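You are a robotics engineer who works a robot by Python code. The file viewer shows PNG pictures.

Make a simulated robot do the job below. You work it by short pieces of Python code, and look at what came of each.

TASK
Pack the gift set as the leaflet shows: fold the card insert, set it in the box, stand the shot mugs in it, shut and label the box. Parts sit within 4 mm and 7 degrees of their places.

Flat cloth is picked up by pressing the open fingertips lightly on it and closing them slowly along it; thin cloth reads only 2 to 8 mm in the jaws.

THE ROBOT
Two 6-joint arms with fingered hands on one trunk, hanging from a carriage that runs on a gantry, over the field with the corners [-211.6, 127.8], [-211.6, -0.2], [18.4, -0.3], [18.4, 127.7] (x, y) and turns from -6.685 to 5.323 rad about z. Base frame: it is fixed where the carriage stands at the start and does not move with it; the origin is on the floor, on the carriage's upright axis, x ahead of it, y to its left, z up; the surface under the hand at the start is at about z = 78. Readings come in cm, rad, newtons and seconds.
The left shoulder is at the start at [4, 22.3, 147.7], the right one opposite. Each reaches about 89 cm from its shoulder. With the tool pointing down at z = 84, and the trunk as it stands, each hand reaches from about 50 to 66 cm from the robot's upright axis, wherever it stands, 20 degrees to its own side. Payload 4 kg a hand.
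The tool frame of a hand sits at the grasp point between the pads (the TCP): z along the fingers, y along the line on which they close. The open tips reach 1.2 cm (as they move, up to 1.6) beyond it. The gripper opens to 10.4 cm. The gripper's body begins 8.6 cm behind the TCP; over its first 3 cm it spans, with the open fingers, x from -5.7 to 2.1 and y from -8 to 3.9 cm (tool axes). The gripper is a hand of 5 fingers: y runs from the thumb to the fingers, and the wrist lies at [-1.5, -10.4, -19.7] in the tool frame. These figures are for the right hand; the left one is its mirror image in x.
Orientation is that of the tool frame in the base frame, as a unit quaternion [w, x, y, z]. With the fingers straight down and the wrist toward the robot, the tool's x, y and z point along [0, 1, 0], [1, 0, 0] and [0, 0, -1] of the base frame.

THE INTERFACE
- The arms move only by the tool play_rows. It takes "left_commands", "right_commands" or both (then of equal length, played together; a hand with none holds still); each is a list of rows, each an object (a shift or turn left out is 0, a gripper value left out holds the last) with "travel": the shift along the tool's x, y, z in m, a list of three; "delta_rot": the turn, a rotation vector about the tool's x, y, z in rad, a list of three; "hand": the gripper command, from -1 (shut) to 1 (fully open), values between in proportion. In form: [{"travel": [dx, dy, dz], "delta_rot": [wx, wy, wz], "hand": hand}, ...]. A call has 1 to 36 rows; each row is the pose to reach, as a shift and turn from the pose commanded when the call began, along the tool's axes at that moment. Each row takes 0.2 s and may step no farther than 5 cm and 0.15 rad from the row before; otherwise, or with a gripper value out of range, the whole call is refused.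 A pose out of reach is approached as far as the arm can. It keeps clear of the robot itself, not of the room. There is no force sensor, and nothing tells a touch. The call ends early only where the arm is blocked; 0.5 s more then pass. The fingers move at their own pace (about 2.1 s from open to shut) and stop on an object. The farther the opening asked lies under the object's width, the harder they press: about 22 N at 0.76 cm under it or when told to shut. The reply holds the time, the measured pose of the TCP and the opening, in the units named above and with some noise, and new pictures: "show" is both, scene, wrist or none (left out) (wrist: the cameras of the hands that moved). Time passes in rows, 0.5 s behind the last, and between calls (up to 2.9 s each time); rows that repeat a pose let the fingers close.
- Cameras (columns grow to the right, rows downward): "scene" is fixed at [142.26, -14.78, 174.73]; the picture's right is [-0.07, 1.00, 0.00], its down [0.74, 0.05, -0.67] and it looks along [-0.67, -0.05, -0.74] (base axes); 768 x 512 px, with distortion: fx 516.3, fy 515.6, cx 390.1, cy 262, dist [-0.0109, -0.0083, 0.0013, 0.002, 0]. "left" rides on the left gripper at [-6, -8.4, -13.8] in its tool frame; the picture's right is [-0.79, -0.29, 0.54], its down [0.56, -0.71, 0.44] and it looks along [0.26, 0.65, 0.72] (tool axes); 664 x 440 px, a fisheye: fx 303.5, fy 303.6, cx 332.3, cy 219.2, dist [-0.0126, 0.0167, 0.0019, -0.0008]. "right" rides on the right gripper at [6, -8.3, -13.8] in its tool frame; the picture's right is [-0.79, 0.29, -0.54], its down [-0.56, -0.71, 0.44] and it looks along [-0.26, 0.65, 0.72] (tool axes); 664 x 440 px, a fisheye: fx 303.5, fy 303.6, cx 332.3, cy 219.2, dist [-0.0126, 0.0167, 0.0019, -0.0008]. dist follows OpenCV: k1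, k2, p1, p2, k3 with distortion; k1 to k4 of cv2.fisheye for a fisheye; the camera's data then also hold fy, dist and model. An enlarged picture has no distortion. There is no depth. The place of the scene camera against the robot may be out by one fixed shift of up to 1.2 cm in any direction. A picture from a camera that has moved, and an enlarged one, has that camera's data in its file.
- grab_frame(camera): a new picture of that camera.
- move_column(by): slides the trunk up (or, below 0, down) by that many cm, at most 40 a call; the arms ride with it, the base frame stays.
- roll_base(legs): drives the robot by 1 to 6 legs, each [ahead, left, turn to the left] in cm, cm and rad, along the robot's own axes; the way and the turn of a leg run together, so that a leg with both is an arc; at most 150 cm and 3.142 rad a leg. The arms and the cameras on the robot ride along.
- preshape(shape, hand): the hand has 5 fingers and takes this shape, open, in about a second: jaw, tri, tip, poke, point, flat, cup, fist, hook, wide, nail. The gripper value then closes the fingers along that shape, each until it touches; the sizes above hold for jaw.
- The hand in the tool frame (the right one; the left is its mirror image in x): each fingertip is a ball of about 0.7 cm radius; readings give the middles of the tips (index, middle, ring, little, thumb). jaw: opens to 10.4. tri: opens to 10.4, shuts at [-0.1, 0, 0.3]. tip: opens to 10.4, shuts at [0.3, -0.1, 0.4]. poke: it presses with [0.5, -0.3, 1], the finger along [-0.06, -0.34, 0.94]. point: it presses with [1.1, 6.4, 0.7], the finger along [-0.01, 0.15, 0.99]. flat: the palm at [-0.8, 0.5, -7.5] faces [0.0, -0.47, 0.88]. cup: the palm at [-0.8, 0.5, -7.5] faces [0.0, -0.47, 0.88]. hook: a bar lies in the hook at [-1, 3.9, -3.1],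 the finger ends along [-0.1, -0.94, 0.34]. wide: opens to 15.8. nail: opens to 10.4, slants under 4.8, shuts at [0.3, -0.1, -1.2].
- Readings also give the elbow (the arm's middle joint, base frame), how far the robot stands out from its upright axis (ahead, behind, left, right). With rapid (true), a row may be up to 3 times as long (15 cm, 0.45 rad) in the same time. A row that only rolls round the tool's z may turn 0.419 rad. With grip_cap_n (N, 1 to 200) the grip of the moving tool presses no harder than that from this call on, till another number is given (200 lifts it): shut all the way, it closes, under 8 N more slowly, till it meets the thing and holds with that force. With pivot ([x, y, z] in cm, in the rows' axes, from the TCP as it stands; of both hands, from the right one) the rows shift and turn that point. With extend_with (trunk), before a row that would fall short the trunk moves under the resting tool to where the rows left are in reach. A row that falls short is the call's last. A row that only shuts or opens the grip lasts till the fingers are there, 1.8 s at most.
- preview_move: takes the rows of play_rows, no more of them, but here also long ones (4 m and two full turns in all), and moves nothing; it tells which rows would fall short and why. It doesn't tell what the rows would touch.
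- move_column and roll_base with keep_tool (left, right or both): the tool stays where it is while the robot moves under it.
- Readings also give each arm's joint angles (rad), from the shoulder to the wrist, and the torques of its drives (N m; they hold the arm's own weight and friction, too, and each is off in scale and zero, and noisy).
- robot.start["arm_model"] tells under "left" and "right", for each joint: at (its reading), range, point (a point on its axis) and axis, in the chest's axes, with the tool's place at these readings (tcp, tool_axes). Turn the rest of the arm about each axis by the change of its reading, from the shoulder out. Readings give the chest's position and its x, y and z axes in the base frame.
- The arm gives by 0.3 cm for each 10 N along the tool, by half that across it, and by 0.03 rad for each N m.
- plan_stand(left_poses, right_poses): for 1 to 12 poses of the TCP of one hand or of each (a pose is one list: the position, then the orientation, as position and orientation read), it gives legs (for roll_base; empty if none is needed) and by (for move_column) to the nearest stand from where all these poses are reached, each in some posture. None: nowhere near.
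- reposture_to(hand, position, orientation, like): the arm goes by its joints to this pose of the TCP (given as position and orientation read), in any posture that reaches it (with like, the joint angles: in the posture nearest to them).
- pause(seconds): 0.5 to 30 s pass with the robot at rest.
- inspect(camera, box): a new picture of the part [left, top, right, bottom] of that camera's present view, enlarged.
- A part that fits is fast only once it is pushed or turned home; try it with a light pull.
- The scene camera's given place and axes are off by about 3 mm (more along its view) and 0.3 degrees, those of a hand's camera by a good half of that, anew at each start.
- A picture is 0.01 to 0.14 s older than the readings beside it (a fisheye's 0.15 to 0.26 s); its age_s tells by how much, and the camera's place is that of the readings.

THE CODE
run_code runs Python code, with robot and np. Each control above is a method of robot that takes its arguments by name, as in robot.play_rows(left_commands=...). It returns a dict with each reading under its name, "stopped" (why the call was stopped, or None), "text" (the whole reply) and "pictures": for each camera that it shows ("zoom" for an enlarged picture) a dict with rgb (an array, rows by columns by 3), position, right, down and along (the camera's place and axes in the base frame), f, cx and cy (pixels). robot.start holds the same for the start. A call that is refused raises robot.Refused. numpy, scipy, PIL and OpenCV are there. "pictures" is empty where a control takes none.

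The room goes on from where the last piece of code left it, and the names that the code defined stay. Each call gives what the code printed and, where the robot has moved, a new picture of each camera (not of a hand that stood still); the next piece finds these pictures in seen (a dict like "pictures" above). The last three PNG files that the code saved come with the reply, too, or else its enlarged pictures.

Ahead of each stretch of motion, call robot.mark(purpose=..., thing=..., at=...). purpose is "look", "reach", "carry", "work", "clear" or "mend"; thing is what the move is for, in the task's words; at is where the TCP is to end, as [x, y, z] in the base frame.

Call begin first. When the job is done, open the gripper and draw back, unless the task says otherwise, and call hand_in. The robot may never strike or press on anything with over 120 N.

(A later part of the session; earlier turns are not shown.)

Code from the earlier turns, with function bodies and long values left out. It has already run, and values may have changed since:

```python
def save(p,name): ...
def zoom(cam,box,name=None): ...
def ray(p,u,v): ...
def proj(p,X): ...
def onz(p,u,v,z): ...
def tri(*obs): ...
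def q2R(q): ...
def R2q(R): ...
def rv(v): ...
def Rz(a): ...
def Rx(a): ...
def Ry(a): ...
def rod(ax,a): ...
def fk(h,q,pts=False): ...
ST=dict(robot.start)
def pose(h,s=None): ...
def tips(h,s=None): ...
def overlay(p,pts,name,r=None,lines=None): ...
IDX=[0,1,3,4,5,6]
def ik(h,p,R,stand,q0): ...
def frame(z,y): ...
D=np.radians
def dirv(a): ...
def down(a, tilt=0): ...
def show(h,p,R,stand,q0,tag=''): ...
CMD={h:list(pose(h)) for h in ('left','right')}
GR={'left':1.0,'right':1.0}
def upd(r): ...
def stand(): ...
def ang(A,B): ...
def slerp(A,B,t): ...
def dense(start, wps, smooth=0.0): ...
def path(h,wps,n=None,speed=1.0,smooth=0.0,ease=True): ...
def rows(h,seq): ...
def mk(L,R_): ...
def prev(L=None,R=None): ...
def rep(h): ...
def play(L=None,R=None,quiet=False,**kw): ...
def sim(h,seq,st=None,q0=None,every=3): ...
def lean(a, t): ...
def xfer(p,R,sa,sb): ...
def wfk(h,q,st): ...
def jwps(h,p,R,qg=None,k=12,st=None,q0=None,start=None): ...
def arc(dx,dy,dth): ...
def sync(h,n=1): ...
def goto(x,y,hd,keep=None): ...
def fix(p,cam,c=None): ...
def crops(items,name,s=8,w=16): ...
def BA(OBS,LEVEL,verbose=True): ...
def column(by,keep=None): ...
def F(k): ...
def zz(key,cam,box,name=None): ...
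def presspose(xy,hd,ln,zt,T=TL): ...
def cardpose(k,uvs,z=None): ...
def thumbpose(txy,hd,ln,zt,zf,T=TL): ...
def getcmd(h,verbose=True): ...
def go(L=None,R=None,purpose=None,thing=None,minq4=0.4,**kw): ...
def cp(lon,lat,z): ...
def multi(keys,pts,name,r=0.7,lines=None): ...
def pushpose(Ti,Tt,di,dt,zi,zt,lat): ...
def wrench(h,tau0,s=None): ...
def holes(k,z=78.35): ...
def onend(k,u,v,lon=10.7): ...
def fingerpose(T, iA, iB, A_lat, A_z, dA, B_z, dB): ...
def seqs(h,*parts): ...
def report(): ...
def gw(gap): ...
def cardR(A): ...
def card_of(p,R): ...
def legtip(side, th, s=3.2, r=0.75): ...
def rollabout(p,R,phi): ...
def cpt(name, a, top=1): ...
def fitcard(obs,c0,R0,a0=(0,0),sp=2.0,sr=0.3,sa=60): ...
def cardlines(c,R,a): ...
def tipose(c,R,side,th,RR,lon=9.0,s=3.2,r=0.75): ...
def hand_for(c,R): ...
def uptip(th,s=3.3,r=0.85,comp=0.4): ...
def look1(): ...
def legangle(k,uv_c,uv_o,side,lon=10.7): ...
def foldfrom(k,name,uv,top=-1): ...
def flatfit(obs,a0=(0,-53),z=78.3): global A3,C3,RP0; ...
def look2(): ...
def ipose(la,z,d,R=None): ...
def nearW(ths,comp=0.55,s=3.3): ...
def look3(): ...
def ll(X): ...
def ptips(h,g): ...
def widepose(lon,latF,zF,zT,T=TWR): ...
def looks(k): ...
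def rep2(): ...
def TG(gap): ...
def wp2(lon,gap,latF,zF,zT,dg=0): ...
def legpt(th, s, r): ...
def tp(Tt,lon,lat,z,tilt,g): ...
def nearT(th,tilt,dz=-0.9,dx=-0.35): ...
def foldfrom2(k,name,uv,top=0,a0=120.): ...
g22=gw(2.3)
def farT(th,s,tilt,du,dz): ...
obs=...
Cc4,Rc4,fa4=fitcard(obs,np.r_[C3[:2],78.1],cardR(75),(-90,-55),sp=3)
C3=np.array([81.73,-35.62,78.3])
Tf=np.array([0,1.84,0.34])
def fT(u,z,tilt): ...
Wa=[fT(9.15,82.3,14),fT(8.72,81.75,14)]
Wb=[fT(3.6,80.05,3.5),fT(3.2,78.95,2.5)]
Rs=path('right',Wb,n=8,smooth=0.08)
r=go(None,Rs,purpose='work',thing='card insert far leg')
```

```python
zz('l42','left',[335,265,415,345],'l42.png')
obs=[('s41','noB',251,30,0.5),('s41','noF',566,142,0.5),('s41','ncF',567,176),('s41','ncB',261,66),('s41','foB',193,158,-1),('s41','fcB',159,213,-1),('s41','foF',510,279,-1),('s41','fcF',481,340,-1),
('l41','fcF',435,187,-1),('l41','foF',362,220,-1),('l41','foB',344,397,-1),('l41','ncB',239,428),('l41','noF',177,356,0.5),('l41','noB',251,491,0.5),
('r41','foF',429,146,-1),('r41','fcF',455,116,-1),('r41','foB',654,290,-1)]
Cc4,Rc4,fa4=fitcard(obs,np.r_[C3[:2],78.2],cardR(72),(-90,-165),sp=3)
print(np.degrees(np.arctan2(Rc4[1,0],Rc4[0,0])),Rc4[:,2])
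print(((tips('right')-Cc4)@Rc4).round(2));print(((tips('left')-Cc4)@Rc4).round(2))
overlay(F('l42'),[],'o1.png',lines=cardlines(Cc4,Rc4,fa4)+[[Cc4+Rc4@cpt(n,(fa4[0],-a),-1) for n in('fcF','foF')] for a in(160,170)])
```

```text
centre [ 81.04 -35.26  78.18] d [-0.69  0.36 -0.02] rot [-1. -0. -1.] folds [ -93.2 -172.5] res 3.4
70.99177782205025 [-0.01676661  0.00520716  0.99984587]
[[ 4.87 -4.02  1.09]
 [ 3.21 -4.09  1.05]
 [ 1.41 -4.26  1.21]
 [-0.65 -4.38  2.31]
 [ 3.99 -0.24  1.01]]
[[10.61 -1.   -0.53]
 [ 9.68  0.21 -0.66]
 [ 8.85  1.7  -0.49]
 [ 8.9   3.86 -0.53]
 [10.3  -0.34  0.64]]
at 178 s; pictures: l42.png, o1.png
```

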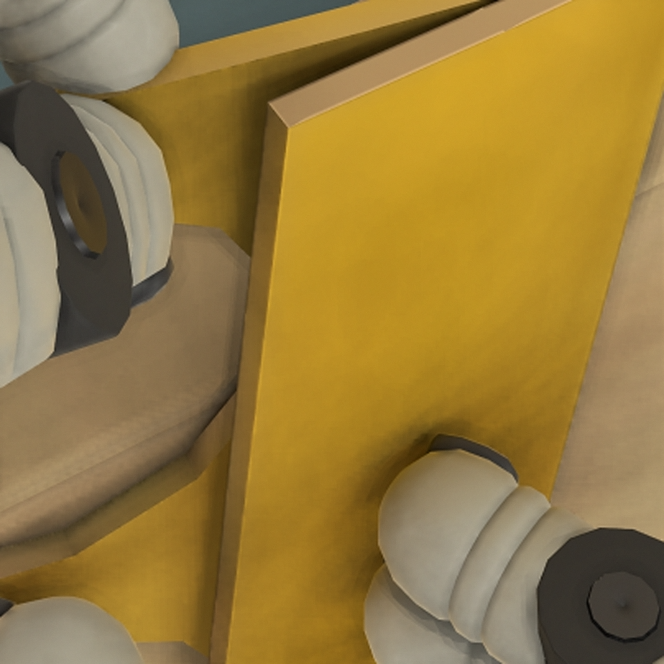

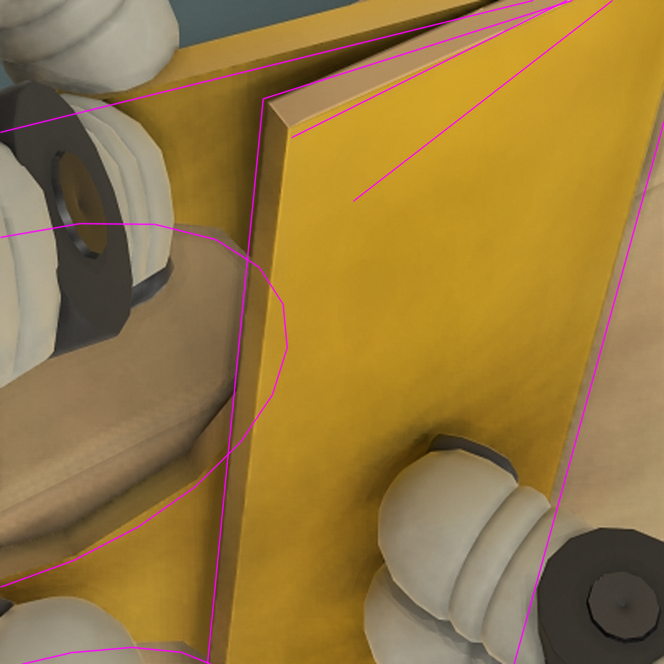

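```python
pl_,Rl_=CMD['left']
Cx,Rx_=np.array([81.6,-35.5,78.5]),cardR(74)@Ry(D(2))
HC=(Rl_.T@(Cx-pl_),Rl_.T@Rx_)
def j2lim(j1): return np.interp(j1,[0,0.43,0.55,0.7,0.9,1.0,1.5],[-0.15,-0.25,-0.29,-0.33,-0.365,-0.375,-0.39])
qL0=np.array(ST['left_joint angles'],float);qR0=np.array(ST['right_joint angles'],float)
st=stand()
def flipW(Cend,Aend,zmid,k=16,sgn=1):
    out=[]
    for i in range(1,k+1):
        t=i/k; A=74+(Aend-74)*t
        c=Cx*(1-t)+np.array(Cend)*t; c[2]=zmid
        out.append((c,cardR(A)@Rx(sgn*np.pi*t)))
    return out
for sgn in (1,-1):
  for cz in (113.7,106):
    st2=(st[0],st[1],st[2],cz);q=qL0.copy();print('sgn',sgn,'cz',cz)
    q=show('left',*hand_for(Cx+[0,0,10],cardR(74)),st2,q)
    for i,(c,R) in enumerate(flipW([84,-36.5,0],138,90,16,sgn)):
        p,Rh=hand_for(c,R)
        if i%2: q=show('left',p,Rh,st2,q,str(i))
        else: q=ik('left',p,Rh,st2,q)[0]
    q=show('left',*hand_for(np.array([84,-36.5,82.1]),R),st2,q,'down')
```

```text
sgn 1 cz 113.7
 left err 0.00 q [ 0.7  -0.32  1.4   0.19 -1.46  2.41] elb [48. -0. 91.] wr [ 76.  -9. 101.]
1 left err 0.01 q [ 0.86 -0.31  1.29  0.24 -1.74  2.79] elb [51. -1. 95.] wr [ 79. -11. 107.]
3 left err 3.60 q [ 0.99 -0.25  1.11  0.47 -1.88  2.98] elb [55. -1. 98.] wr [ 83. -12. 108.]
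5 left err 10.44 q [ 1.07 -0.18  0.95  0.79 -1.91  2.98] elb [ 57.   1. 100.] wr [ 86. -11. 106.]
7 left err 16.60 q [ 1.05 -0.1   0.89  1.12 -1.87  2.98] elb [58.  4. 99.] wr [ 88.  -9. 103.]
9 left err 22.29 q [ 0.93 -0.04  0.97  1.45 -1.74  2.98] elb [57.  6. 96.] wr [87. -7. 97.]
11 left err 26.01 q [ 0.76 -0.01  1.1   1.74 -1.53  2.98] elb [54.  8. 91.] wr [84. -5. 91.]
13 left err 26.46 q [ 0.61 -0.03  1.14  2.01 -1.29  2.98] elb [51.  9. 87.] wr [79. -6. 84.]
15 left err 22.88 q [ 0.53 -0.1   1.02  2.37 -1.16  2.98] elb [48.  8. 86.] wr [ 73. -10.  78.]
down left err 16.66 q [ 0.82 -0.07  0.22  2.47 -1.52  2.98] elb [55.  6. 93.] wr [ 73. -10.  71.]
sgn 1 cz 106
 left err 0.00 q [ 0.81 -0.34  1.47  0.18 -1.62  2.48] elb [50. -2. 86.] wr [ 76.  -9. 101.]
1 left err 0.00 q [ 0.98 -0.32  1.32  0.27 -1.88  2.87] elb [53. -2. 90.] wr [ 79. -11. 107.]
3 left err 5.64 q [ 1.1  -0.25  1.14  0.52 -1.99  2.98] elb [56. -1. 94.] wr [ 83. -12. 108.]
5 left err 13.35 q [ 1.15 -0.18  1.03  0.84 -1.99  2.98] elb [58.  1. 95.] wr [ 86. -11. 106.]
7 left err 20.68 q [ 1.1  -0.09  1.05  1.19 -1.95  2.98] elb [59.  3. 93.] wr [ 87.  -9. 102.]
9 left err 27.06 q [ 0.94 -0.03  1.2   1.5  -1.77  2.98] elb [58.  6. 88.] wr [86. -6. 97.]
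11 left err 31.01 q [ 0.74 -0.01  1.36  1.72 -1.49  2.98] elb [54.  9. 83.] wr [82. -5. 90.]
13 left err 31.95 q [ 0.56 -0.06  1.46  1.9  -1.18  2.98] elb [49.  9. 79.] wr [77. -6. 84.]
15 left err 28.52 q [ 0.46 -0.14  1.42  2.18 -0.94  2.98] elb [45.  7. 77.] wr [ 72. -10.  79.]
down left err 22.73 q [ 0.54 -0.1   1.01  2.37 -1.17  2.98] elb [48.  8. 78.] wr [ 73. -10.  71.]
sgn -1 cz 113.7
 left err 0.00 q [ 0.7  -0.32  1.4   0.19 -1.46  2.41] elb [48. -0. 91.] wr [ 76.  -9. 101.]
1 left err 5.47 q [ 0.47 -0.38  1.58 -0.06 -1.05  2.23] elb [42.  0. 87.] wr [71. -7. 97.]
3 left err 9.61 q [ 0.31 -0.38  1.54 -0.21 -0.49  2.06] elb [37.  2. 84.] wr [68. -6. 89.]
5 left err 8.61 q [ 0.27 -0.38  1.45  0.33 -0.    1.32] elb [36.  3. 84.] wr [66. -8. 82.]
7 left err 7.88 q [ 0.39 -0.25  0.99  2.84 -0.66 -1.44] elb [42.  5. 84.] wr [ 64. -16.  75.]
9 left err 7.37 q [ 0.61 -0.2   0.52  2.84 -1.19 -1.68] elb [48.  4. 88.] wr [ 66. -17.  72.]
11 left err 2.74 q [ 0.85 -0.16  0.09  2.84 -1.56 -1.99] elb [54.  3. 94.] wr [ 69. -15.  72.]
13 left err 1.29 q [ 0.93 -0.11  0.05  2.74 -1.63 -2.26] elb [56.  4. 96.] wr [ 73. -13.  74.]
15 left err 0.02 q [ 0.65 -0.1   0.77  2.41 -1.25 -2.28] elb [51.  7. 88.] wr [ 75. -11.  77.]
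down left err 3.07 q [ 0.9  -0.08  0.05  2.5  -1.6  -2.59] elb [56.  5. 95.] wr [ 72. -10.  72.]
sgn -1 cz 106
 left err 0.00 q [ 0.81 -0.34  1.47  0.18 -1.62  2.48] elb [50. -2. 86.] wr [ 76.  -9. 101.]
1 left err 7.55 q [ 0.58 -0.38  1.66 -0.11 -1.24  2.27] elb [44. -1. 81.] wr [71. -6. 97.]
3 left err 12.76 q [ 0.39 -0.38  1.68 -0.27 -0.71  2.04] elb [40.  1. 78.] wr [68. -4. 89.]
5 left err 10.88 q [ 0.31 -0.38  1.47 -0.6  -0.08  2.17] elb [37.  2. 76.] wr [67. -6. 82.]
7 left err 9.24 q [ 0.35 -0.38  1.3  -0.14  0.39  1.49] elb [38.  2. 77.] wr [68. -9. 76.]
9 left err 5.06 q [ 0.47 -0.38  0.97 -0.2   0.85  1.31] elb [42.  0. 79.] wr [ 69. -13.  72.]
11 left err 0.54 q [ 0.6  -0.38  0.71 -0.32  1.17  1.09] elb [45. -1. 81.] wr [ 71. -16.  72.]
13 left err 0.00 q [ 0.65 -0.32  0.65 -0.54  1.26  0.88] elb [47.  0. 82.] wr [ 73. -14.  73.]
15 left err 0.00 q [ 0.6  -0.27  0.82 -0.83  1.17  0.77] elb [47.  2. 80.] wr [ 75. -11.  77.]
down left err 0.01 q [ 0.72 -0.24  0.37 -0.72  1.42  0.53] elb [50.  2. 83.] wr [ 75. -11.  69.]
at 178 s; pictures: none, as the robot has not moved
```

```python
import itertools
def marg(q): return min((q[1]-j2lim(q[0]))*4,q[3]-0.45,1.95-abs(q[5]),2.8-abs(q[4]),2.95-abs(q[6]))
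qLg=np.array([0.6,-0.2,0,0.9,-0.8,1.1,0.7]);qRg=np.array([1.0,-0.2,0,0.9,-0.2,-1.3,0.2])
res=[]
for hd,cz,cx,cy,zc,Ae in itertools.product([-20,-25,-30],[113.7,106],[76,80,84],[-34,-38],[92,100],[95,110,125,140]):
    st2=(18.4,-0.1,D(hd),cz);c=np.array([cx,cy,zc]);R=cardR(Ae)@Rx(np.pi)
    q,e,P=ik('left',*hand_for(c,R),st2,qLg)
    if e>0.1: continue
    q2,e2,P2=ik('right',c,down(Ae-180),st2,qRg)
    if e2>0.1: continue
    res.append((round(min(marg(q),marg(q2)),2),hd,cz,cx,cy,zc,Ae,q[IDX].round(2).tolist(),q2[IDX].round(2).tolist()))
res.sort(key=lambda x:-x[0])
for x in res[:10]: print(x)
print('table')
res=[]
for hd,cz,Ae in itertools.product([-23,-30,-37],[113.7,108,102],[120,130,140]):
    st2=(18.4,-0.1,D(hd),cz);a=D(Ae)
    c=np.array([72+10.7*abs(np.cos(a))+6.1*np.sin(a),-29.8-10.2*np.sin(a),82.1]);R=cardR(Ae)@Rx(np.pi)
    q,e,P=ik('left',*hand_for(c,R),st2,qLg)
    if e<0.1: res.append((round(marg(q),2),hd,cz,Ae,c.round(1).tolist(),q[IDX].round(2).tolist(),P[3].round(0).tolist()))
res.sort(key=lambda x:-x[0])
for x in res[:12]: print(x)
```

```text
(np.float64(0.13), -20, 113.7, 80, -38, 100, 125, [0.71, -0.3, 0.69, -0.92, 1.33, 0.95], [1.15, -0.34, 0.97, -0.63, -1.66, 0.68])
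(np.float64(0.13), -20, 106, 80, -38, 92, 125, [0.71, -0.3, 0.68, -0.92, 1.34, 0.95], [1.14, -0.34, 0.97, -0.63, -1.66, 0.68])
(np.float64(0.06), -20, 106, 84, -38, 100, 125, [0.86, -0.27, 0.66, -0.9, 1.25, 1.05], [1.5, -0.32, 0.51, -0.52, -1.58, 0.8])
(np.float64(0.05), -20, 106, 76, -38, 100, 110, [0.82, -0.28, 0.73, -0.97, 1.41, 1.27], [1.27, -0.36, 0.99, -0.75, -1.9, 0.81])
(np.float64(0.03), -20, 106, 80, -38, 100, 125, [0.71, -0.32, 0.91, -1.0, 1.18, 1.14], [1.33, -0.33, 0.89, -0.59, -1.75, 0.67])
(np.float64(0.03), -20, 106, 84, -34, 100, 125, [0.78, -0.22, 0.83, -0.91, 1.24, 1.16], [1.47, -0.38, 0.55, -0.56, -1.62, 0.84])
(np.float64(0.02), -25, 113.7, 84, -38, 100, 140, [0.58, -0.29, 0.93, -0.85, 1.07, 0.78], [1.33, -0.38, 0.61, -0.44, -1.4, 0.56])
(np.float64(0.02), -25, 106, 84, -38, 92, 140, [0.58, -0.29, 0.92, -0.84, 1.08, 0.77], [1.32, -0.38, 0.61, -0.45, -1.4, 0.56])
(np.float64(0.0), -20, 113.7, 84, -34, 92, 140, [0.61, -0.28, 0.62, -0.79, 1.31, 0.63], [1.07, -0.38, 0.85, -0.55, -1.41, 0.57])
(np.float64(0.0), -25, 113.7, 84, -38, 92, 140, [0.63, -0.26, 0.6, -0.73, 1.28, 0.57], [1.19, -0.38, 0.63, -0.49, -1.29, 0.58])
table
(np.float64(0.63), -37, 102, 140, [84.1, -36.4, 82.1], [0.4, -0.07, 1.08, -0.62, 1.07, 0.68], [47.0, 4.0, 72.0])
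(np.float64(0.44), -37, 102, 130, [83.6, -37.6, 82.1], [0.52, -0.01, 0.89, -0.64, 1.25, 0.81], [50.0, 3.0, 74.0])
(np.float64(0.39), -30, 102, 140, [84.1, -36.4, 82.1], [0.5, -0.18, 0.9, -0.72, 1.16, 0.68], [46.0, 3.0, 74.0])
(np.float64(0.37), -37, 108, 140, [84.1, -36.4, 82.1], [0.45, -0.06, 0.82, -0.56, 1.25, 0.56], [48.0, 3.0, 78.0])
(np.float64(0.22), -30, 102, 130, [83.6, -37.6, 82.1], [0.64, -0.12, 0.67, -0.73, 1.34, 0.78], [51.0, 2.0, 76.0])
(np.float64(0.18), -37, 102, 120, [82.6, -38.6, 82.1], [0.66, 0.02, 0.63, -0.68, 1.46, 0.9], [54.0, 2.0, 77.0])
(np.float64(0.15), -30, 108, 140, [84.1, -36.4, 82.1], [0.57, -0.16, 0.6, -0.65, 1.34, 0.53], [48.0, 2.0, 81.0])
(np.float64(0.12), -37, 108, 130, [83.6, -37.6, 82.1], [0.59, -0.01, 0.57, -0.61, 1.45, 0.66], [52.0, 2.0, 81.0])
(np.float64(0.11), -23, 102, 140, [84.1, -36.4, 82.1], [0.6, -0.28, 0.7, -0.78, 1.24, 0.65], [47.0, 2.0, 76.0])
(np.float64(-0.07), -37, 113.7, 140, [84.1, -36.4, 82.1], [0.59, -0.06, 0.38, -0.52, 1.51, 0.4], [51.0, 1.0, 87.0])
(np.float64(-0.1), -23, 102, 130, [83.6, -37.6, 82.1], [0.8, -0.22, 0.35, -0.78, 1.45, 0.69], [52.0, 2.0, 81.0])
(np.float64(-0.22), -30, 102, 120, [82.6, -38.6, 82.1], [0.87, -0.09, 0.23, -0.76, 1.61, 0.79], [56.0, 1.0, 82.0])
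at 178 s; pictures: none, as the robot has not moved
```

```python
Wa=[fT(3.7,80.2,3.5),fT(4.5,81.1,5),fT(5.6,81.7,7),fT(6.9,82.0,9),fT(7.2,83.3,9)]
Wb=[(np.array([85.0,-35.0,89.0]),down(-18,8),g22),(np.array([77.0,-37.5,104.0]),down(-28,6),0.6),(np.array([73.0,-38.0,111.0]),down(-35,4),0.6)]
Rs=seqs('right',(Wa,dict(n=10,smooth=0.08)),(Wb,dict(smooth=0.6,speed=1.0)))
q=sim('right',Rs,every=3)
print(robot.preview_move(**mk(None,Rs))['text'])
```

```text
2 [ 84.8 -32.4  80.7] e0.0 [ 0.91 -0.37  0.81 -0.27 -1.04  0.15] elb [ 43. -21.  96.] wr [ 73. -32. 100.]
   5 [ 86.6 -32.9  81.9] e0.0 [ 0.95 -0.36  0.75 -0.27 -0.96  0.17] elb [ 44. -22.  98.] wr [ 74. -32. 100.]
   8 [ 87.9 -33.3  83.1] e0.0 [ 1.   -0.36  0.69 -0.27 -0.91  0.19] elb [ 44. -22.  99.] wr [ 74. -32. 101.]
   11 [ 86.2 -34.3  86.6] e0.0 [ 0.97 -0.37  0.86 -0.3  -1.07  0.16] elb [ 44. -22.  98.] wr [ 73. -32. 105.]
   14 [ 82.  -35.9  94.5] e0.1 [ 0.97 -0.38  1.14 -0.36 -1.37  0.14] elb [ 44. -21.  98.] wr [ 70. -33. 113.]
   15 [ 80.7 -36.3  97.1] e0.3 [ 0.99 -0.38  1.2  -0.38 -1.45  0.14] elb [ 44. -21.  99.] wr [ 68. -33. 115.]
   16 [ 79.4 -36.8  99.6] e0.3 [ 1.01 -0.38  1.25 -0.4  -1.53  0.14] elb [ 45. -22.  99.] wr [ 67. -33. 118.]
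   17 [ 78.  -37.2 102.1] e0.2 [ 1.04 -0.38  1.3  -0.41 -1.61  0.14] elb [ 45. -22. 100.] wr [ 66. -33. 121.]
   20 [ 73.6 -37.9 110. ] e0.0 [ 1.17 -0.38  1.36 -0.48 -1.85  0.19] elb [ 46. -22. 104.] wr [ 63. -33. 129.]
   21 [ 73. -38. 111.] e0.0 [ 1.19 -0.38  1.37 -0.49 -1.88  0.19] elb [ 47. -23. 105.] wr [ 62. -32. 130.]
right rows 22 worst 0.34 jump 0.11
every row is in reach
right fingertips at the last pose, as now bent (base frame): [[75.0, -38.5, 110.7], [73.9, -39.8, 110.7], [73.0, -41.4, 110.9], [71.9, -42.9, 112.3], [71.5, -36.9, 110.5]]
at 178 s; pictures: scene
```

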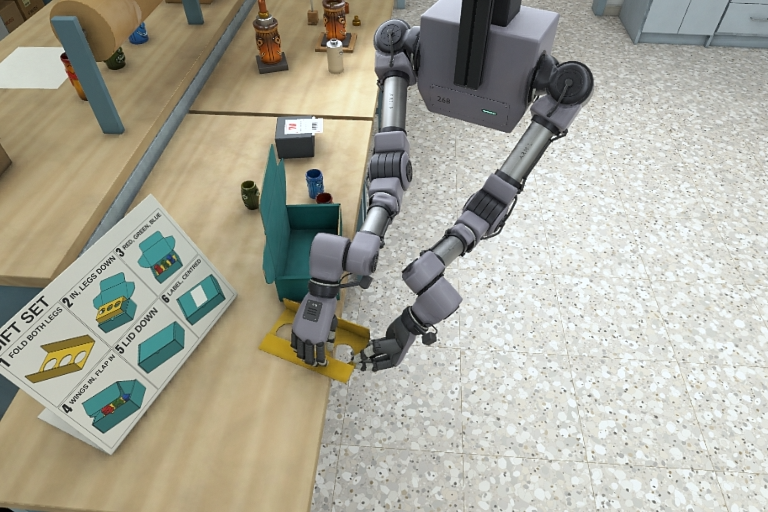

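```python
Wb=[(np.array([86.0,-35.5,89.0]),down(-15,9),g22),(np.array([83.0,-38.0,105.0]),down(-20,9),0.2)]
Rs=seqs('right',(Wa,dict(n=10,smooth=0.08)),(Wb,dict(smooth=0.6,speed=1.0)))
q=sim('right',Rs,every=4)
r=go(None,Rs,purpose='clear',thing='card insert far leg')
if r is not None:
    r=upd(robot.preshape(shape='tri',hand='right'));GR['right']=1.0
    rep2(); looks('43')
```

```text
3 [ 85.4 -32.6  81.3] e0.0 [ 0.93 -0.37  0.8  -0.27 -1.02  0.15] elb [ 43. -22.  97.] wr [ 73. -32. 100.]
   7 [ 87.7 -33.2  82.5] e0.0 [ 0.99 -0.36  0.69 -0.28 -0.9   0.19] elb [ 44. -22.  99.] wr [ 74. -32. 100.]
   11 [ 86.7 -34.7  87. ] e0.0 [ 0.99 -0.35  0.84 -0.27 -1.05  0.12] elb [ 44. -22.  99.] wr [ 73. -33. 105.]
   15 [ 83.7 -37.4 101.1] e0.0 [ 1.13 -0.34  1.05 -0.27 -1.4   0.1 ] elb [ 46. -24. 103.] wr [ 71. -34. 119.]
   17 [ 83. -38. 105.] e0.0 [ 1.2  -0.33  1.06 -0.26 -1.48  0.11] elb [ 46. -24. 105.] wr [ 70. -35. 123.]
right rows 18 worst 0.01 jump 0.10
right pos [ 83.07 -38.   104.98] err [ 0.07  0.   -0.02] rot err [ 0.001 -0.004  0.006] gap 6.44 
   q [1.201, -0.33, 0.0, 1.054, -0.258, -1.468, 0.115] tau [22.85, -1.93, 0.08, 6.68, -0.65, 0.88, 0.12] elb [46.55, -24.05, 104.68]
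R [[-1.29, 7.83, 105.59], [-3.4, 7.67, 105.53], [-4.41, 0.21, 109.89], [-6.02, -0.43, 110.43], [-1.61, -3.83, 103.92]] [[1.08, 5.89, 0.33], [-1.04, 5.88, 0.39], [-2.59, -0.71, -5.08], [-4.24, -1.14, -5.7], [-0.11, -5.83, 0.16]]
L [[10.55, 0.91, 77.59], [9.64, -0.4, 77.47], [8.94, -1.88, 77.59], [9.1, -4.04, 77.53], [10.33, 0.33, 78.76]]
[1.35 0.18 1.05 0.23 0.06 0.01] [ 2.39 -1.16 -1.4  -0.01  0.04  0.01]
at 183 s; pictures: scene, right, s43.png, l43.png, r43.png
```

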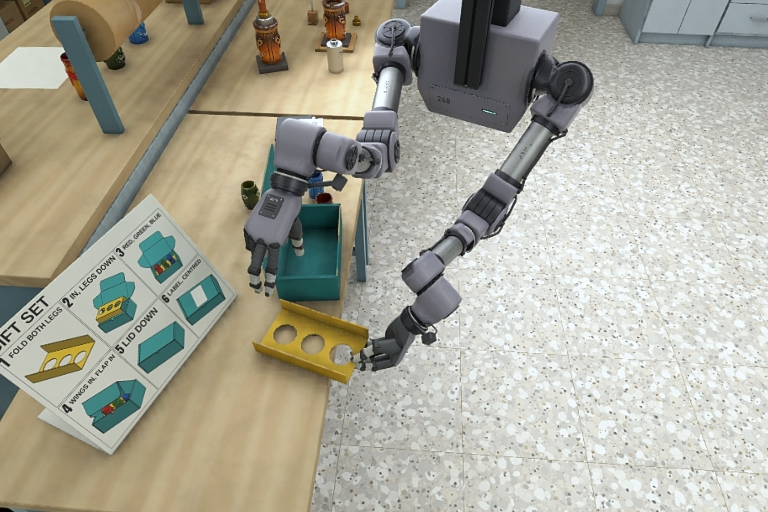

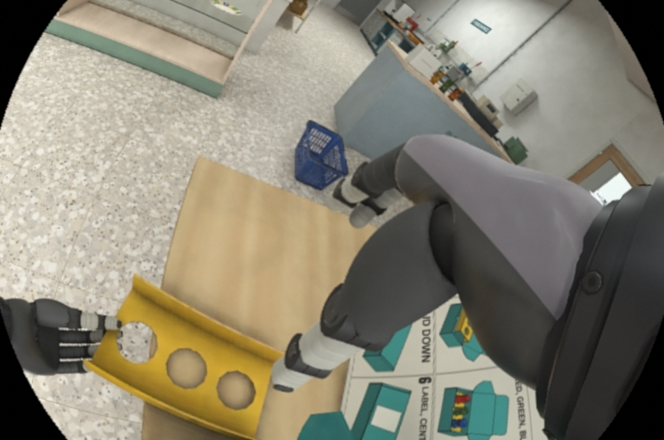

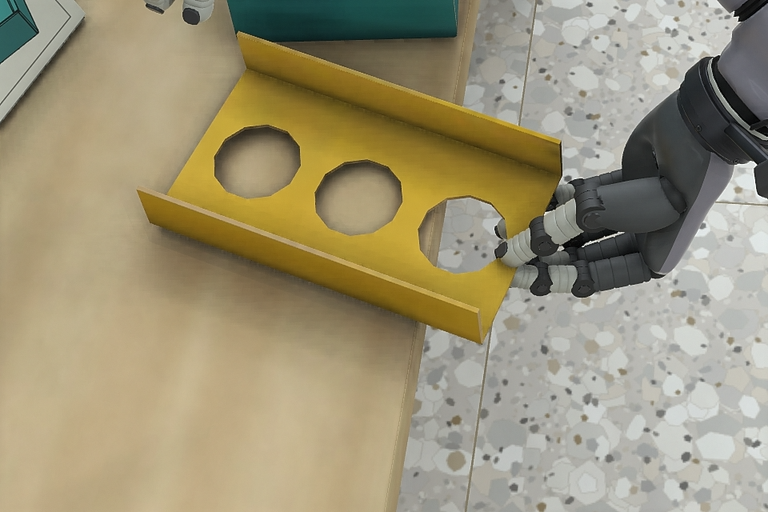

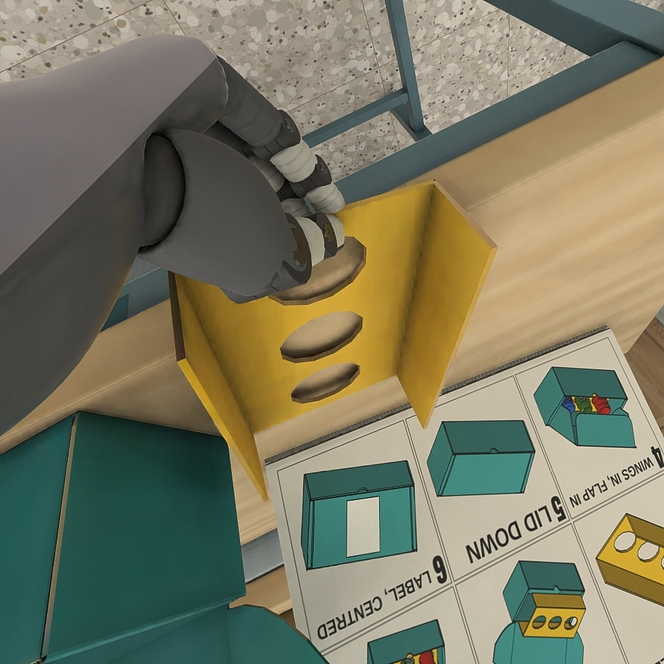

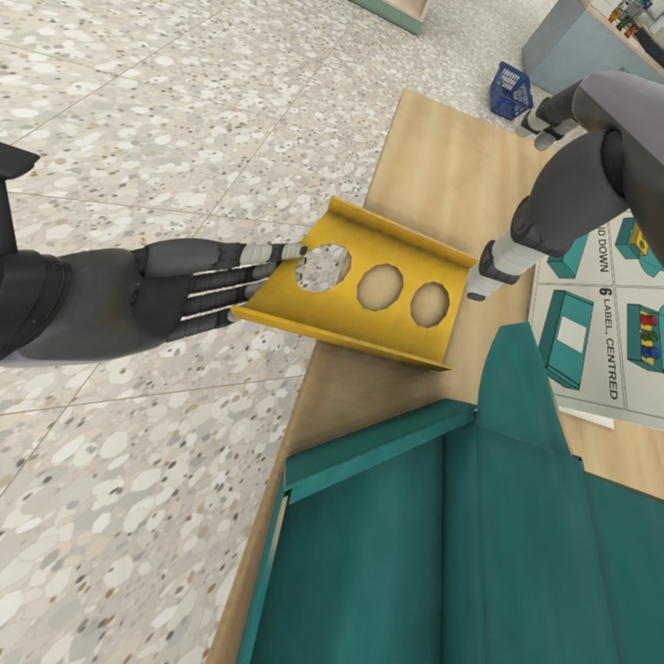

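```python
obs=[('s43','noB',238,33,0),('s43','noF',560,142,0),('s43','ncF',561,175,0),('s43','ncB',246,67),('s43','foB',138,187,0),('s43','fcB',151,223,-1),('s43','foF',477,310,0),('s43','fcF',483,344,-1),
('l43','fcF',433,183,0),('l43','foF',494,248,0),('l43','foB',425,427,0),('l43','fcB',397,374),('l43','ncB',253,432),('l43','noF',181,359,0),('l43','noB',266,500,0)]
Cc4,Rc4,fa4=fitcard(obs,np.r_[C3[:2],78.2],cardR(73),(-90,-90),sp=3)
print(np.degrees(np.arctan2(Rc4[1,0],Rc4[0,0])),Rc4[:,2]);print(((tips('left')-Cc4)@Rc4).round(2))
zz('b1','scene',[255,195,365,305],'b1.png')
zz('b2','right',[230,370,480,440],'b2.png')
zz('b3','left',[60,370,280,440],'b3.png')
```

```text
centre [ 81.4  -35.52  78.39] d [-0.33  0.1   0.19] rot [1.  1.5 0.3] folds [-93.3 -88.5] res 2.5
73.34899451643925 [0.02508922 0.02053764 0.99947423]
[[10.58 -1.07 -0.49]
 [ 9.64  0.22 -0.66]
 [ 8.92  1.69 -0.59]
 [ 9.04  3.84 -0.69]
 [10.32 -0.48  0.66]]
at 183 s; pictures: b1.png, b2.png, b3.png
```

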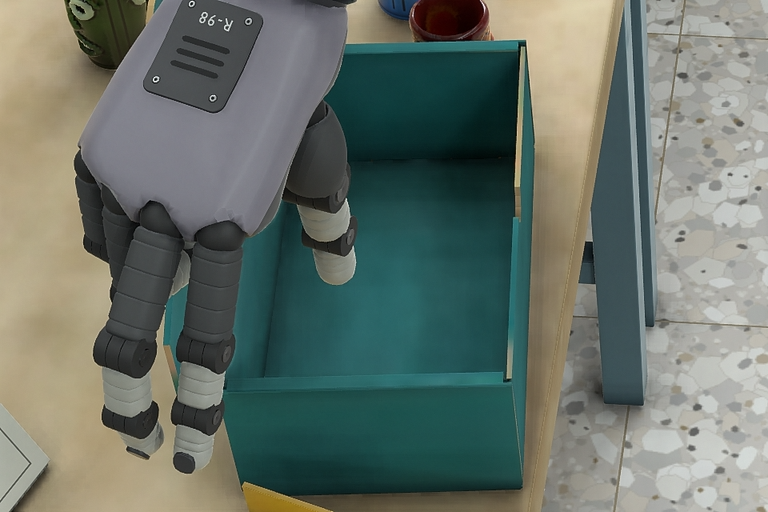

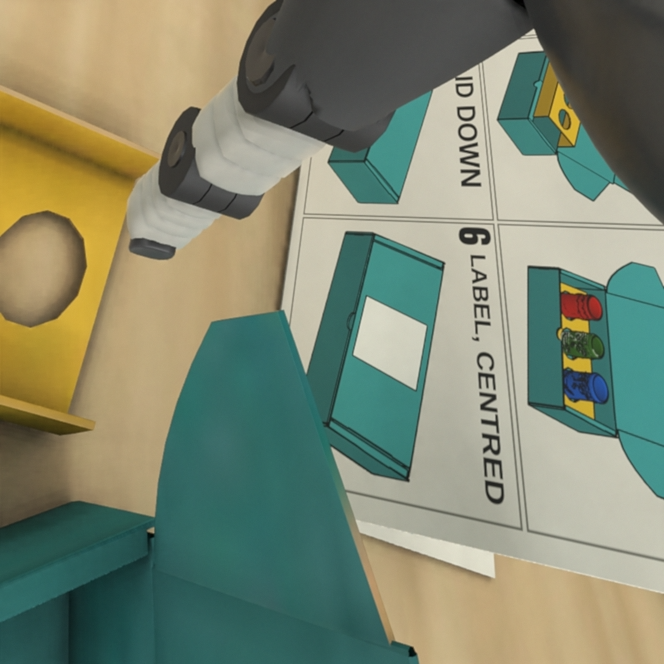

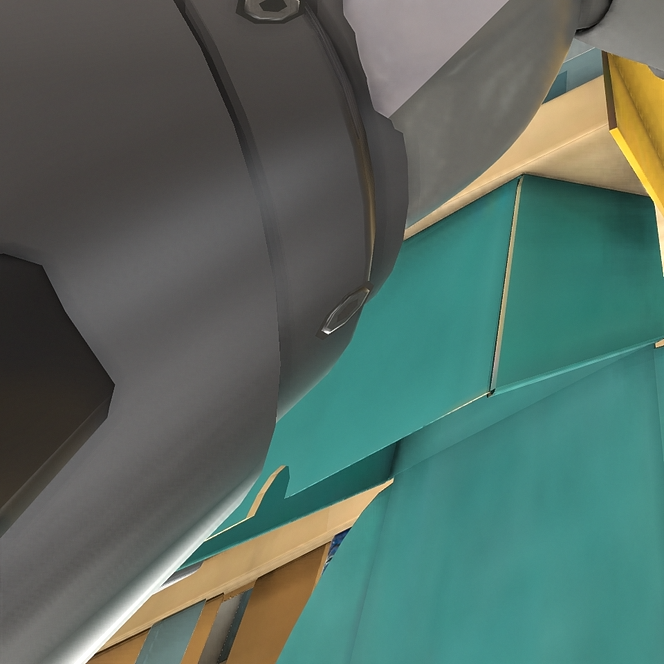

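```python
for n,uv,z in [('f+',(513,389),86.45),('b+',(224,392),86.45),('f-',(526,41),86.45),('f+bot',(523,488),78.1),('b+bot',(248,495),78.1),('in f+',(503,372),86.45),('in f-',(518,52),86.45),('floor -x front',(513,158),78.4)]:
    print(n,onz(F('b1'),*uv,z).round(2))
pl_,Rl_=CMD['left'];HC=(Rl_.T@(Cc4-pl_),Rl_.T@Rc4)
qL0=np.array(ST['left_joint angles'],float);qR0=np.array(ST['right_joint angles'],float);st=stand()
qLg=np.array([0.6,-0.15,0,0.8,2.3,-1.2,-2.3])
res=[]
for cx,cy,zc,Ae,dl,pt in itertools.product([82,84,86],[-35,-37],[91,94,97],[120,130,140],[-12,-6,0,6,12],[-6,0,6]):
    c=np.array([cx,cy,zc]);R=cardR(Ae)@Ry(D(pt))@Rx(-np.pi+D(dl))
    q,e,P=ik('left',*hand_for(c,R),st,qLg)
    if e>0.1 or marg(q)<0.1: continue
    Rr=frame(R[:,2],-R[:,0])
    q2,e2,P2=ik('right',c,Rr,st,qR0)
    if e2>0.1: continue
    res.append((round(min(marg(q),marg(q2)),2),cx,cy,zc,Ae,dl,pt,q[IDX].round(2).tolist(),q2[IDX].round(2).tolist()))
res.sort(key=lambda x:-x[0])
for x in res[:14]: print(x)
```

```text
f+ [ 69.01 -31.13  86.45]
b+ [ 70.21 -44.93  86.45]
f- [ 44.05 -33.88  86.45]
f+bot [ 68.54 -31.29  78.1 ]
b+bot [ 70.   -45.11  78.1 ]
in f+ [ 67.98 -31.76  86.45]
in f- [ 44.98 -34.19  86.45]
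floor -x front [ 45.09 -35.04  78.4 ]
(np.float64(0.32), 84, -37, 91, 140, -12, -6, [0.53, -0.13, 1.24, 1.97, -1.01, -1.93], [1.13, -0.3, 0.77, -0.25, -1.36, 0.59])
(np.float64(0.32), 84, -37, 94, 140, -12, -6, [0.53, -0.14, 1.34, 1.9, -0.97, -1.82], [1.18, -0.3, 0.78, -0.24, -1.41, 0.59])
(np.float64(0.32), 84, -37, 97, 140, -12, -6, [0.54, -0.16, 1.43, 1.82, -0.94, -1.72], [1.23, -0.3, 0.77, -0.23, -1.46, 0.59])
(np.float64(0.29), 82, -37, 94, 140, -12, -6, [0.47, -0.17, 1.44, 1.84, -0.96, -1.78], [1.1, -0.31, 0.94, -0.25, -1.49, 0.55])
(np.float64(0.29), 82, -37, 97, 140, -12, -6, [0.48, -0.19, 1.52, 1.76, -0.94, -1.68], [1.16, -0.31, 0.94, -0.24, -1.54, 0.55])
(np.float64(0.28), 82, -37, 91, 140, -12, -6, [0.47, -0.15, 1.34, 1.92, -0.99, -1.89], [1.05, -0.31, 0.94, -0.26, -1.44, 0.55])
(np.float64(0.24), 86, -37, 91, 140, -12, 0, [0.67, -0.08, 0.91, 2.18, -1.16, -2.21], [1.13, -0.32, 0.74, -0.32, -1.23, 0.61])
(np.float64(0.24), 86, -37, 94, 140, -12, 0, [0.64, -0.09, 1.06, 2.12, -1.09, -2.1], [1.17, -0.32, 0.75, -0.31, -1.28, 0.61])
(np.float64(0.24), 86, -37, 97, 140, -12, 0, [0.63, -0.1, 1.18, 2.06, -1.03, -2.0], [1.22, -0.32, 0.75, -0.3, -1.33, 0.6])
(np.float64(0.22), 84, -37, 97, 130, -12, -6, [0.67, -0.07, 1.2, 1.98, -1.12, -1.73], [1.23, -0.33, 0.75, -0.34, -1.46, 0.77])
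(np.float64(0.21), 82, -37, 97, 140, -6, -6, [0.46, -0.2, 1.49, 1.88, -0.89, -1.73], [1.2, -0.33, 0.84, -0.33, -1.54, 0.53])
(np.float64(0.21), 84, -37, 91, 130, -12, -6, [0.7, -0.05, 0.97, 2.07, -1.22, -1.93], [1.13, -0.33, 0.75, -0.37, -1.37, 0.78])
(np.float64(0.21), 84, -37, 94, 130, -12, -6, [0.68, -0.06, 1.1, 2.03, -1.17, -1.83], [1.18, -0.33, 0.76, -0.35, -1.42, 0.78])
(np.float64(0.21), 84, -37, 94, 140, -6, -6, [0.52, -0.14, 1.3, 2.02, -0.94, -1.88], [1.24, -0.32, 0.66, -0.32, -1.4, 0.58])
at 183 s; pictures: none, as the robot has not moved
```

```python
cE=np.array([84,-37,93.0]);RE=cardR(140)@Ry(D(-4))@Rx(-np.pi+D(-10))
pE,RhE=hand_for(cE,RE);qE=show('left',pE,RhE,st,qLg,'end')
cA=Cc4+[2.2,1.0,9.0];pA,RhA=hand_for(cA,Rc4);qA=show('left',pA,RhA,st,qL0,'lift')
def cardpts(c,R): return np.array([c+R@np.array([l,w,h]) for l in np.linspace(-10.7,10.7,9) for w in(-6.1,6.1) for h in(0,4)])
wing=np.array([[x,-44.6+(x-70)*0.11,z] for x in np.linspace(69,76.5,6) for z in np.linspace(86.5,100,8)])
W=[(hand_for(Cc4+[0.4,0.3,3.5],Rc4)),(pA,RhA)]
K=14
for i in range(1,K+1):
    t=i/K;q=qA*(1-t)+qE*t;T,O,_=wfk('left',q,st)
    Rc_=O@HC[1] if i<K else RE
    s_=t;c=cA*(1-s_)+cE*s_+np.array([2.0,2.5,3.0])*np.sin(np.pi*t)
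    W.append(hand_for(c,Rc_))
L=path('left',W,smooth=0.6,speed=0.9)
print(len(L));q=qL0.copy();TR=tips('right')
for p,R,g in L:
    q,e,P=ik('left',p,R,st,q);c,Rc_=card_of(p,R);X=cardpts(c,Rc_)
    print('e%.1f'%e,q[IDX].round(2),'m%.2f'%marg(q),c.round(0),'zmin %.1f'%X[:,2].min(),'xmin %.1f'%X[:,0].min(),'wing %.1f'%np.linalg.norm(X[:,None]-wing,axis=2).min(),'R %.1f'%np.linalg.norm(X[:,None]-TR,axis=2).min(),'wr',P[5].round(0))
```

```text
end left err 0.00 q [ 0.54 -0.13  1.24  2.03 -1.   -1.95] elb [47.  7. 86.] wr [ 75. -10.  84.]
lift left err 0.00 q [ 0.72 -0.25  1.33  0.29 -1.4   2.4 ] elb [50.  2. 91.] wr [ 79.  -8. 100.]
40
e0.0 [ 0.61 -0.28  1.25  0.28 -1.23  2.33] m0.12 [ 82. -35.  80.] zmin 79.2 xmin 72.6 wing 2.7 R 20.3 wr [77. -9. 92.]
e0.0 [ 0.64 -0.27  1.29  0.28 -1.29  2.35] m0.16 [ 82. -35.  82.] zmin 81.7 xmin 73.1 wing 0.7 R 17.7 wr [77. -9. 94.]
e0.0 [ 0.69 -0.26  1.32  0.28 -1.36  2.38] m0.26 [ 83. -35.  85.] zmin 85.0 xmin 74.0 wing 1.3 R 14.4 wr [78. -8. 98.]
e0.0 [ 0.73 -0.24  1.3   0.33 -1.38  2.35] m0.40 [ 84. -35.  87.] zmin 87.2 xmin 74.4 wing 1.7 R 12.5 wr [79. -8. 99.]
e0.0 [ 0.78 -0.2   1.24  0.41 -1.36  2.24] m0.58 [ 84. -34.  88.] zmin 87.5 xmin 73.7 wing 2.6 R 12.5 wr [ 81.  -7. 100.]
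e0.0 [ 0.83 -0.16  1.16  0.49 -1.33  2.11] m0.62 [ 84. -34.  88.] zmin 87.4 xmin 73.0 wing 3.7 R 12.6 wr [ 83.  -7. 100.]
e0.0 [ 0.88 -0.14  1.08  0.57 -1.3   1.97] m0.63 [ 84. -34.  89.] zmin 87.1 xmin 72.5 wing 4.6 R 11.9 wr [ 85.  -6. 100.]
e0.0 [ 0.93 -0.11  0.99  0.64 -1.27  1.83] m0.54 [ 84. -34.  89.] zmin 86.8 xmin 72.2 wing 5.2 R 11.2 wr [ 86.  -6. 100.]
e0.0 [ 1.   -0.09  0.87  0.72 -1.24  1.68] m0.42 [ 84. -34.  89.] zmin 86.4 xmin 72.0 wing 4.0 R 10.6 wr [ 88.  -6. 100.]
e0.0 [ 1.07 -0.07  0.74  0.79 -1.2   1.52] m0.29 [ 85. -34.  90.] zmin 86.0 xmin 71.9 wing 2.9 R 10.0 wr [ 89.  -6. 100.]
e0.0 [ 1.18 -0.05  0.54  0.89 -1.15  1.32] m0.09 [ 85. -34.  90.] zmin 85.5 xmin 72.0 wing 1.9 R 9.4 wr [ 90.  -6. 100.]
e0.6 [ 1.18 -0.05  0.55  0.92 -1.15  1.22] m0.10 [ 85. -33.  91.] zmin 85.0 xmin 72.2 wing 1.2 R 8.9 wr [ 91.  -6. 100.]
e1.5 [ 1.19 -0.04  0.55  0.96 -1.16  1.11] m0.10 [ 85. -33.  91.] zmin 84.5 xmin 72.5 wing 1.3 R 8.6 wr [ 91.  -5. 101.]
e2.2 [ 1.2  -0.03  0.55  1.01 -1.17  1.  ] m0.10 [ 85. -33.  91.] zmin 84.0 xmin 73.0 wing 2.0 R 8.1 wr [ 91.  -5. 101.]
e2.7 [ 1.2  -0.02  0.55  1.05 -1.17  0.89] m0.10 [ 85. -33.  92.] zmin 83.4 xmin 73.6 wing 1.9 R 7.9 wr [ 91.  -5. 101.]
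e3.1 [ 1.21 -0.02  0.55  1.09 -1.17  0.78] m0.10 [ 85. -33.  92.] zmin 82.9 xmin 74.3 wing 1.8 R 7.7 wr [ 91.  -5. 102.]
e3.4 [ 1.22 -0.01  0.55  1.14 -1.18  0.66] m0.10 [ 86. -33.  92.] zmin 82.5 xmin 74.6 wing 2.0 R 7.5 wr [ 92.  -5. 102.]
e3.6 [ 1.22 -0.01  0.55  1.18 -1.18  0.55] m0.10 [ 86. -33.  92.] zmin 82.1 xmin 74.4 wing 2.1 R 7.1 wr [ 92.  -5. 102.]
e3.7 [ 1.23 -0.    0.55  1.23 -1.19  0.44] m0.10 [ 86. -33.  93.] zmin 81.7 xmin 74.2 wing 2.2 R 6.7 wr [ 92.  -5. 102.]
e3.6 [ 1.23  0.    0.55  1.28 -1.19  0.32] m0.10 [ 86. -33.  93.] zmin 81.5 xmin 74.2 wing 2.4 R 6.5 wr [ 92.  -5. 103.]
e3.5 [ 1.23  0.01  0.55  1.33 -1.19  0.2 ] m0.10 [ 86. -33.  93.] zmin 81.3 xmin 74.3 wing 2.5 R 6.7 wr [ 92.  -5. 103.]
e3.3 [ 1.23  0.01  0.55  1.38 -1.2   0.08] m0.10 [ 86. -33.  93.] zmin 81.2 xmin 74.5 wing 2.5 R 6.9 wr [ 92.  -5. 102.]
e2.9 [ 1.23  0.02  0.55  1.44 -1.2  -0.04] m0.10 [ 86. -33.  93.] zmin 81.0 xmin 74.8 wing 2.6 R 7.0 wr [ 92.  -5. 102.]
e2.5 [ 1.22  0.02  0.55  1.49 -1.21 -0.16] m0.10 [ 86. -33.  93.] zmin 80.8 xmin 75.1 wing 2.5 R 7.2 wr [ 92.  -5. 102.]
e1.9 [ 1.22  0.02  0.55  1.54 -1.21 -0.28] m0.10 [ 86. -34.  93.] zmin 80.7 xmin 75.6 wing 2.5 R 6.9 wr [ 92.  -5. 102.]
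e1.4 [ 1.26  0.03  0.43  1.61 -1.22 -0.47] m-0.02 [ 86. -34.  94.] zmin 80.7 xmin 76.2 wing 2.6 R 6.5 wr [ 92.  -5. 101.]
e0.2 [ 1.25  0.03  0.44  1.65 -1.22 -0.59] m-0.01 [ 86. -34.  94.] zmin 80.8 xmin 76.8 wing 2.8 R 6.2 wr [ 91.  -5. 100.]
e0.0 [ 1.13  0.03  0.65  1.67 -1.21 -0.61] m0.20 [ 86. -34.  94.] zmin 81.0 xmin 77.5 wing 3.1 R 6.0 wr [91. -5. 99.]
e0.0 [ 1.05  0.03  0.8   1.68 -1.19 -0.65] m0.35 [ 86. -34.  94.] zmin 81.4 xmin 78.2 wing 3.0 R 6.0 wr [89. -5. 98.]
e0.0 [ 0.97  0.02  0.91  1.71 -1.17 -0.73] m0.46 [ 85. -34.  94.] zmin 81.9 xmin 77.2 wing 3.2 R 6.1 wr [88. -5. 98.]
e0.0 [ 0.91  0.02  1.    1.74 -1.14 -0.82] m0.55 [ 85. -35.  94.] zmin 82.5 xmin 76.3 wing 3.8 R 6.4 wr [87. -5. 96.]
e0.0 [ 0.85  0.01  1.08  1.77 -1.12 -0.93] m0.63 [ 85. -35.  94.] zmin 83.2 xmin 75.5 wing 4.4 R 6.7 wr [86. -5. 95.]
e0.0 [ 0.79 -0.    1.14  1.8  -1.09 -1.04] m0.69 [ 85. -35.  94.] zmin 84.0 xmin 74.7 wing 4.8 R 7.2 wr [84. -6. 94.]
e0.0 [ 0.74 -0.02  1.19  1.83 -1.07 -1.17] m0.74 [ 85. -36.  93.] zmin 84.8 xmin 74.0 wing 5.1 R 7.8 wr [83. -6. 92.]
e0.0 [ 0.69 -0.03  1.22  1.86 -1.05 -1.3 ] m0.77 [ 85. -36.  93.] zmin 85.6 xmin 73.5 wing 5.2 R 8.5 wr [81. -6. 91.]
e0.0 [ 0.64 -0.05  1.25  1.9  -1.03 -1.45] m0.80 [ 85. -36.  93.] zmin 85.9 xmin 73.0 wing 5.2 R 9.3 wr [79. -7. 89.]
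e0.0 [ 0.6  -0.08  1.26  1.93 -1.02 -1.6 ] m0.81 [ 84. -36.  93.] zmin 86.2 xmin 72.6 wing 4.9 R 10.1 wr [78. -8. 88.]
e0.0 [ 0.57 -0.1   1.26  1.97 -1.   -1.76] m0.78 [ 84. -37.  93.] zmin 86.7 xmin 72.3 wing 4.5 R 11.0 wr [76. -9. 86.]
e0.0 [ 0.55 -0.12  1.25  2.01 -1.   -1.89] m0.68 [ 84. -37.  93.] zmin 87.1 xmin 72.1 wing 4.4 R 11.6 wr [ 75. -10.  85.]
e0.0 [ 0.54 -0.13  1.24  2.02 -1.   -1.95] m0.63 [ 84. -37.  93.] zmin 87.3 xmin 71.9 wing 4.3 R 11.9 wr [ 75. -10.  84.]
at 183 s; pictures: none, as the robot has not moved
```

```python
def onplane(k,u,v,P0,n):
    p=F(k);d=ray(p,u,v);t=((np.array(P0)-p['position'])@n)/(d@n);return p['position']+t*d
AB=6.3;nb=dirv(AB+90)
for uv in [(211,322),(282,311),(155,560),(392,641),(180,395),(160,480)]: print(uv,onplane('b2',*uv,[70.1,-45.0,86.4],nb).round(1))
for uv in [(305,393),(317,389),(296,365),(295,265)]: print(uv,onplane('s25',*uv,[70.1,-45.0,86.4],nb).round(1))
try:
    print(tri([(F('b2'),211,322),(F('s25'),311,393)]),tri([(F('b2'),282,311),(F('s25'),298,385)]))
except Exception as e: print(e)
```

```text
(211, 322) [ 76.  -44.3  92.2]
(282, 311) [ 76.  -44.3  96.8]
(155, 560) [ 69.1 -45.1  86.6]
(392, 641) [ 69.1 -45.1  99.3]
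(180, 395) [ 73.9 -44.6  89.4]
(160, 480) [ 71.4 -44.9  87.4]
(305, 393) [ 75.5 -44.4  91.4]
(317, 389) [ 72.1 -44.8  87.8]
(296, 365) [ 75.9 -44.4  95.3]
(295, 265) [ 69.5 -45.1 100.2]
not enough values to unpack (expected 3, got 2)
at 183 s; pictures: none, as the robot has not moved
```

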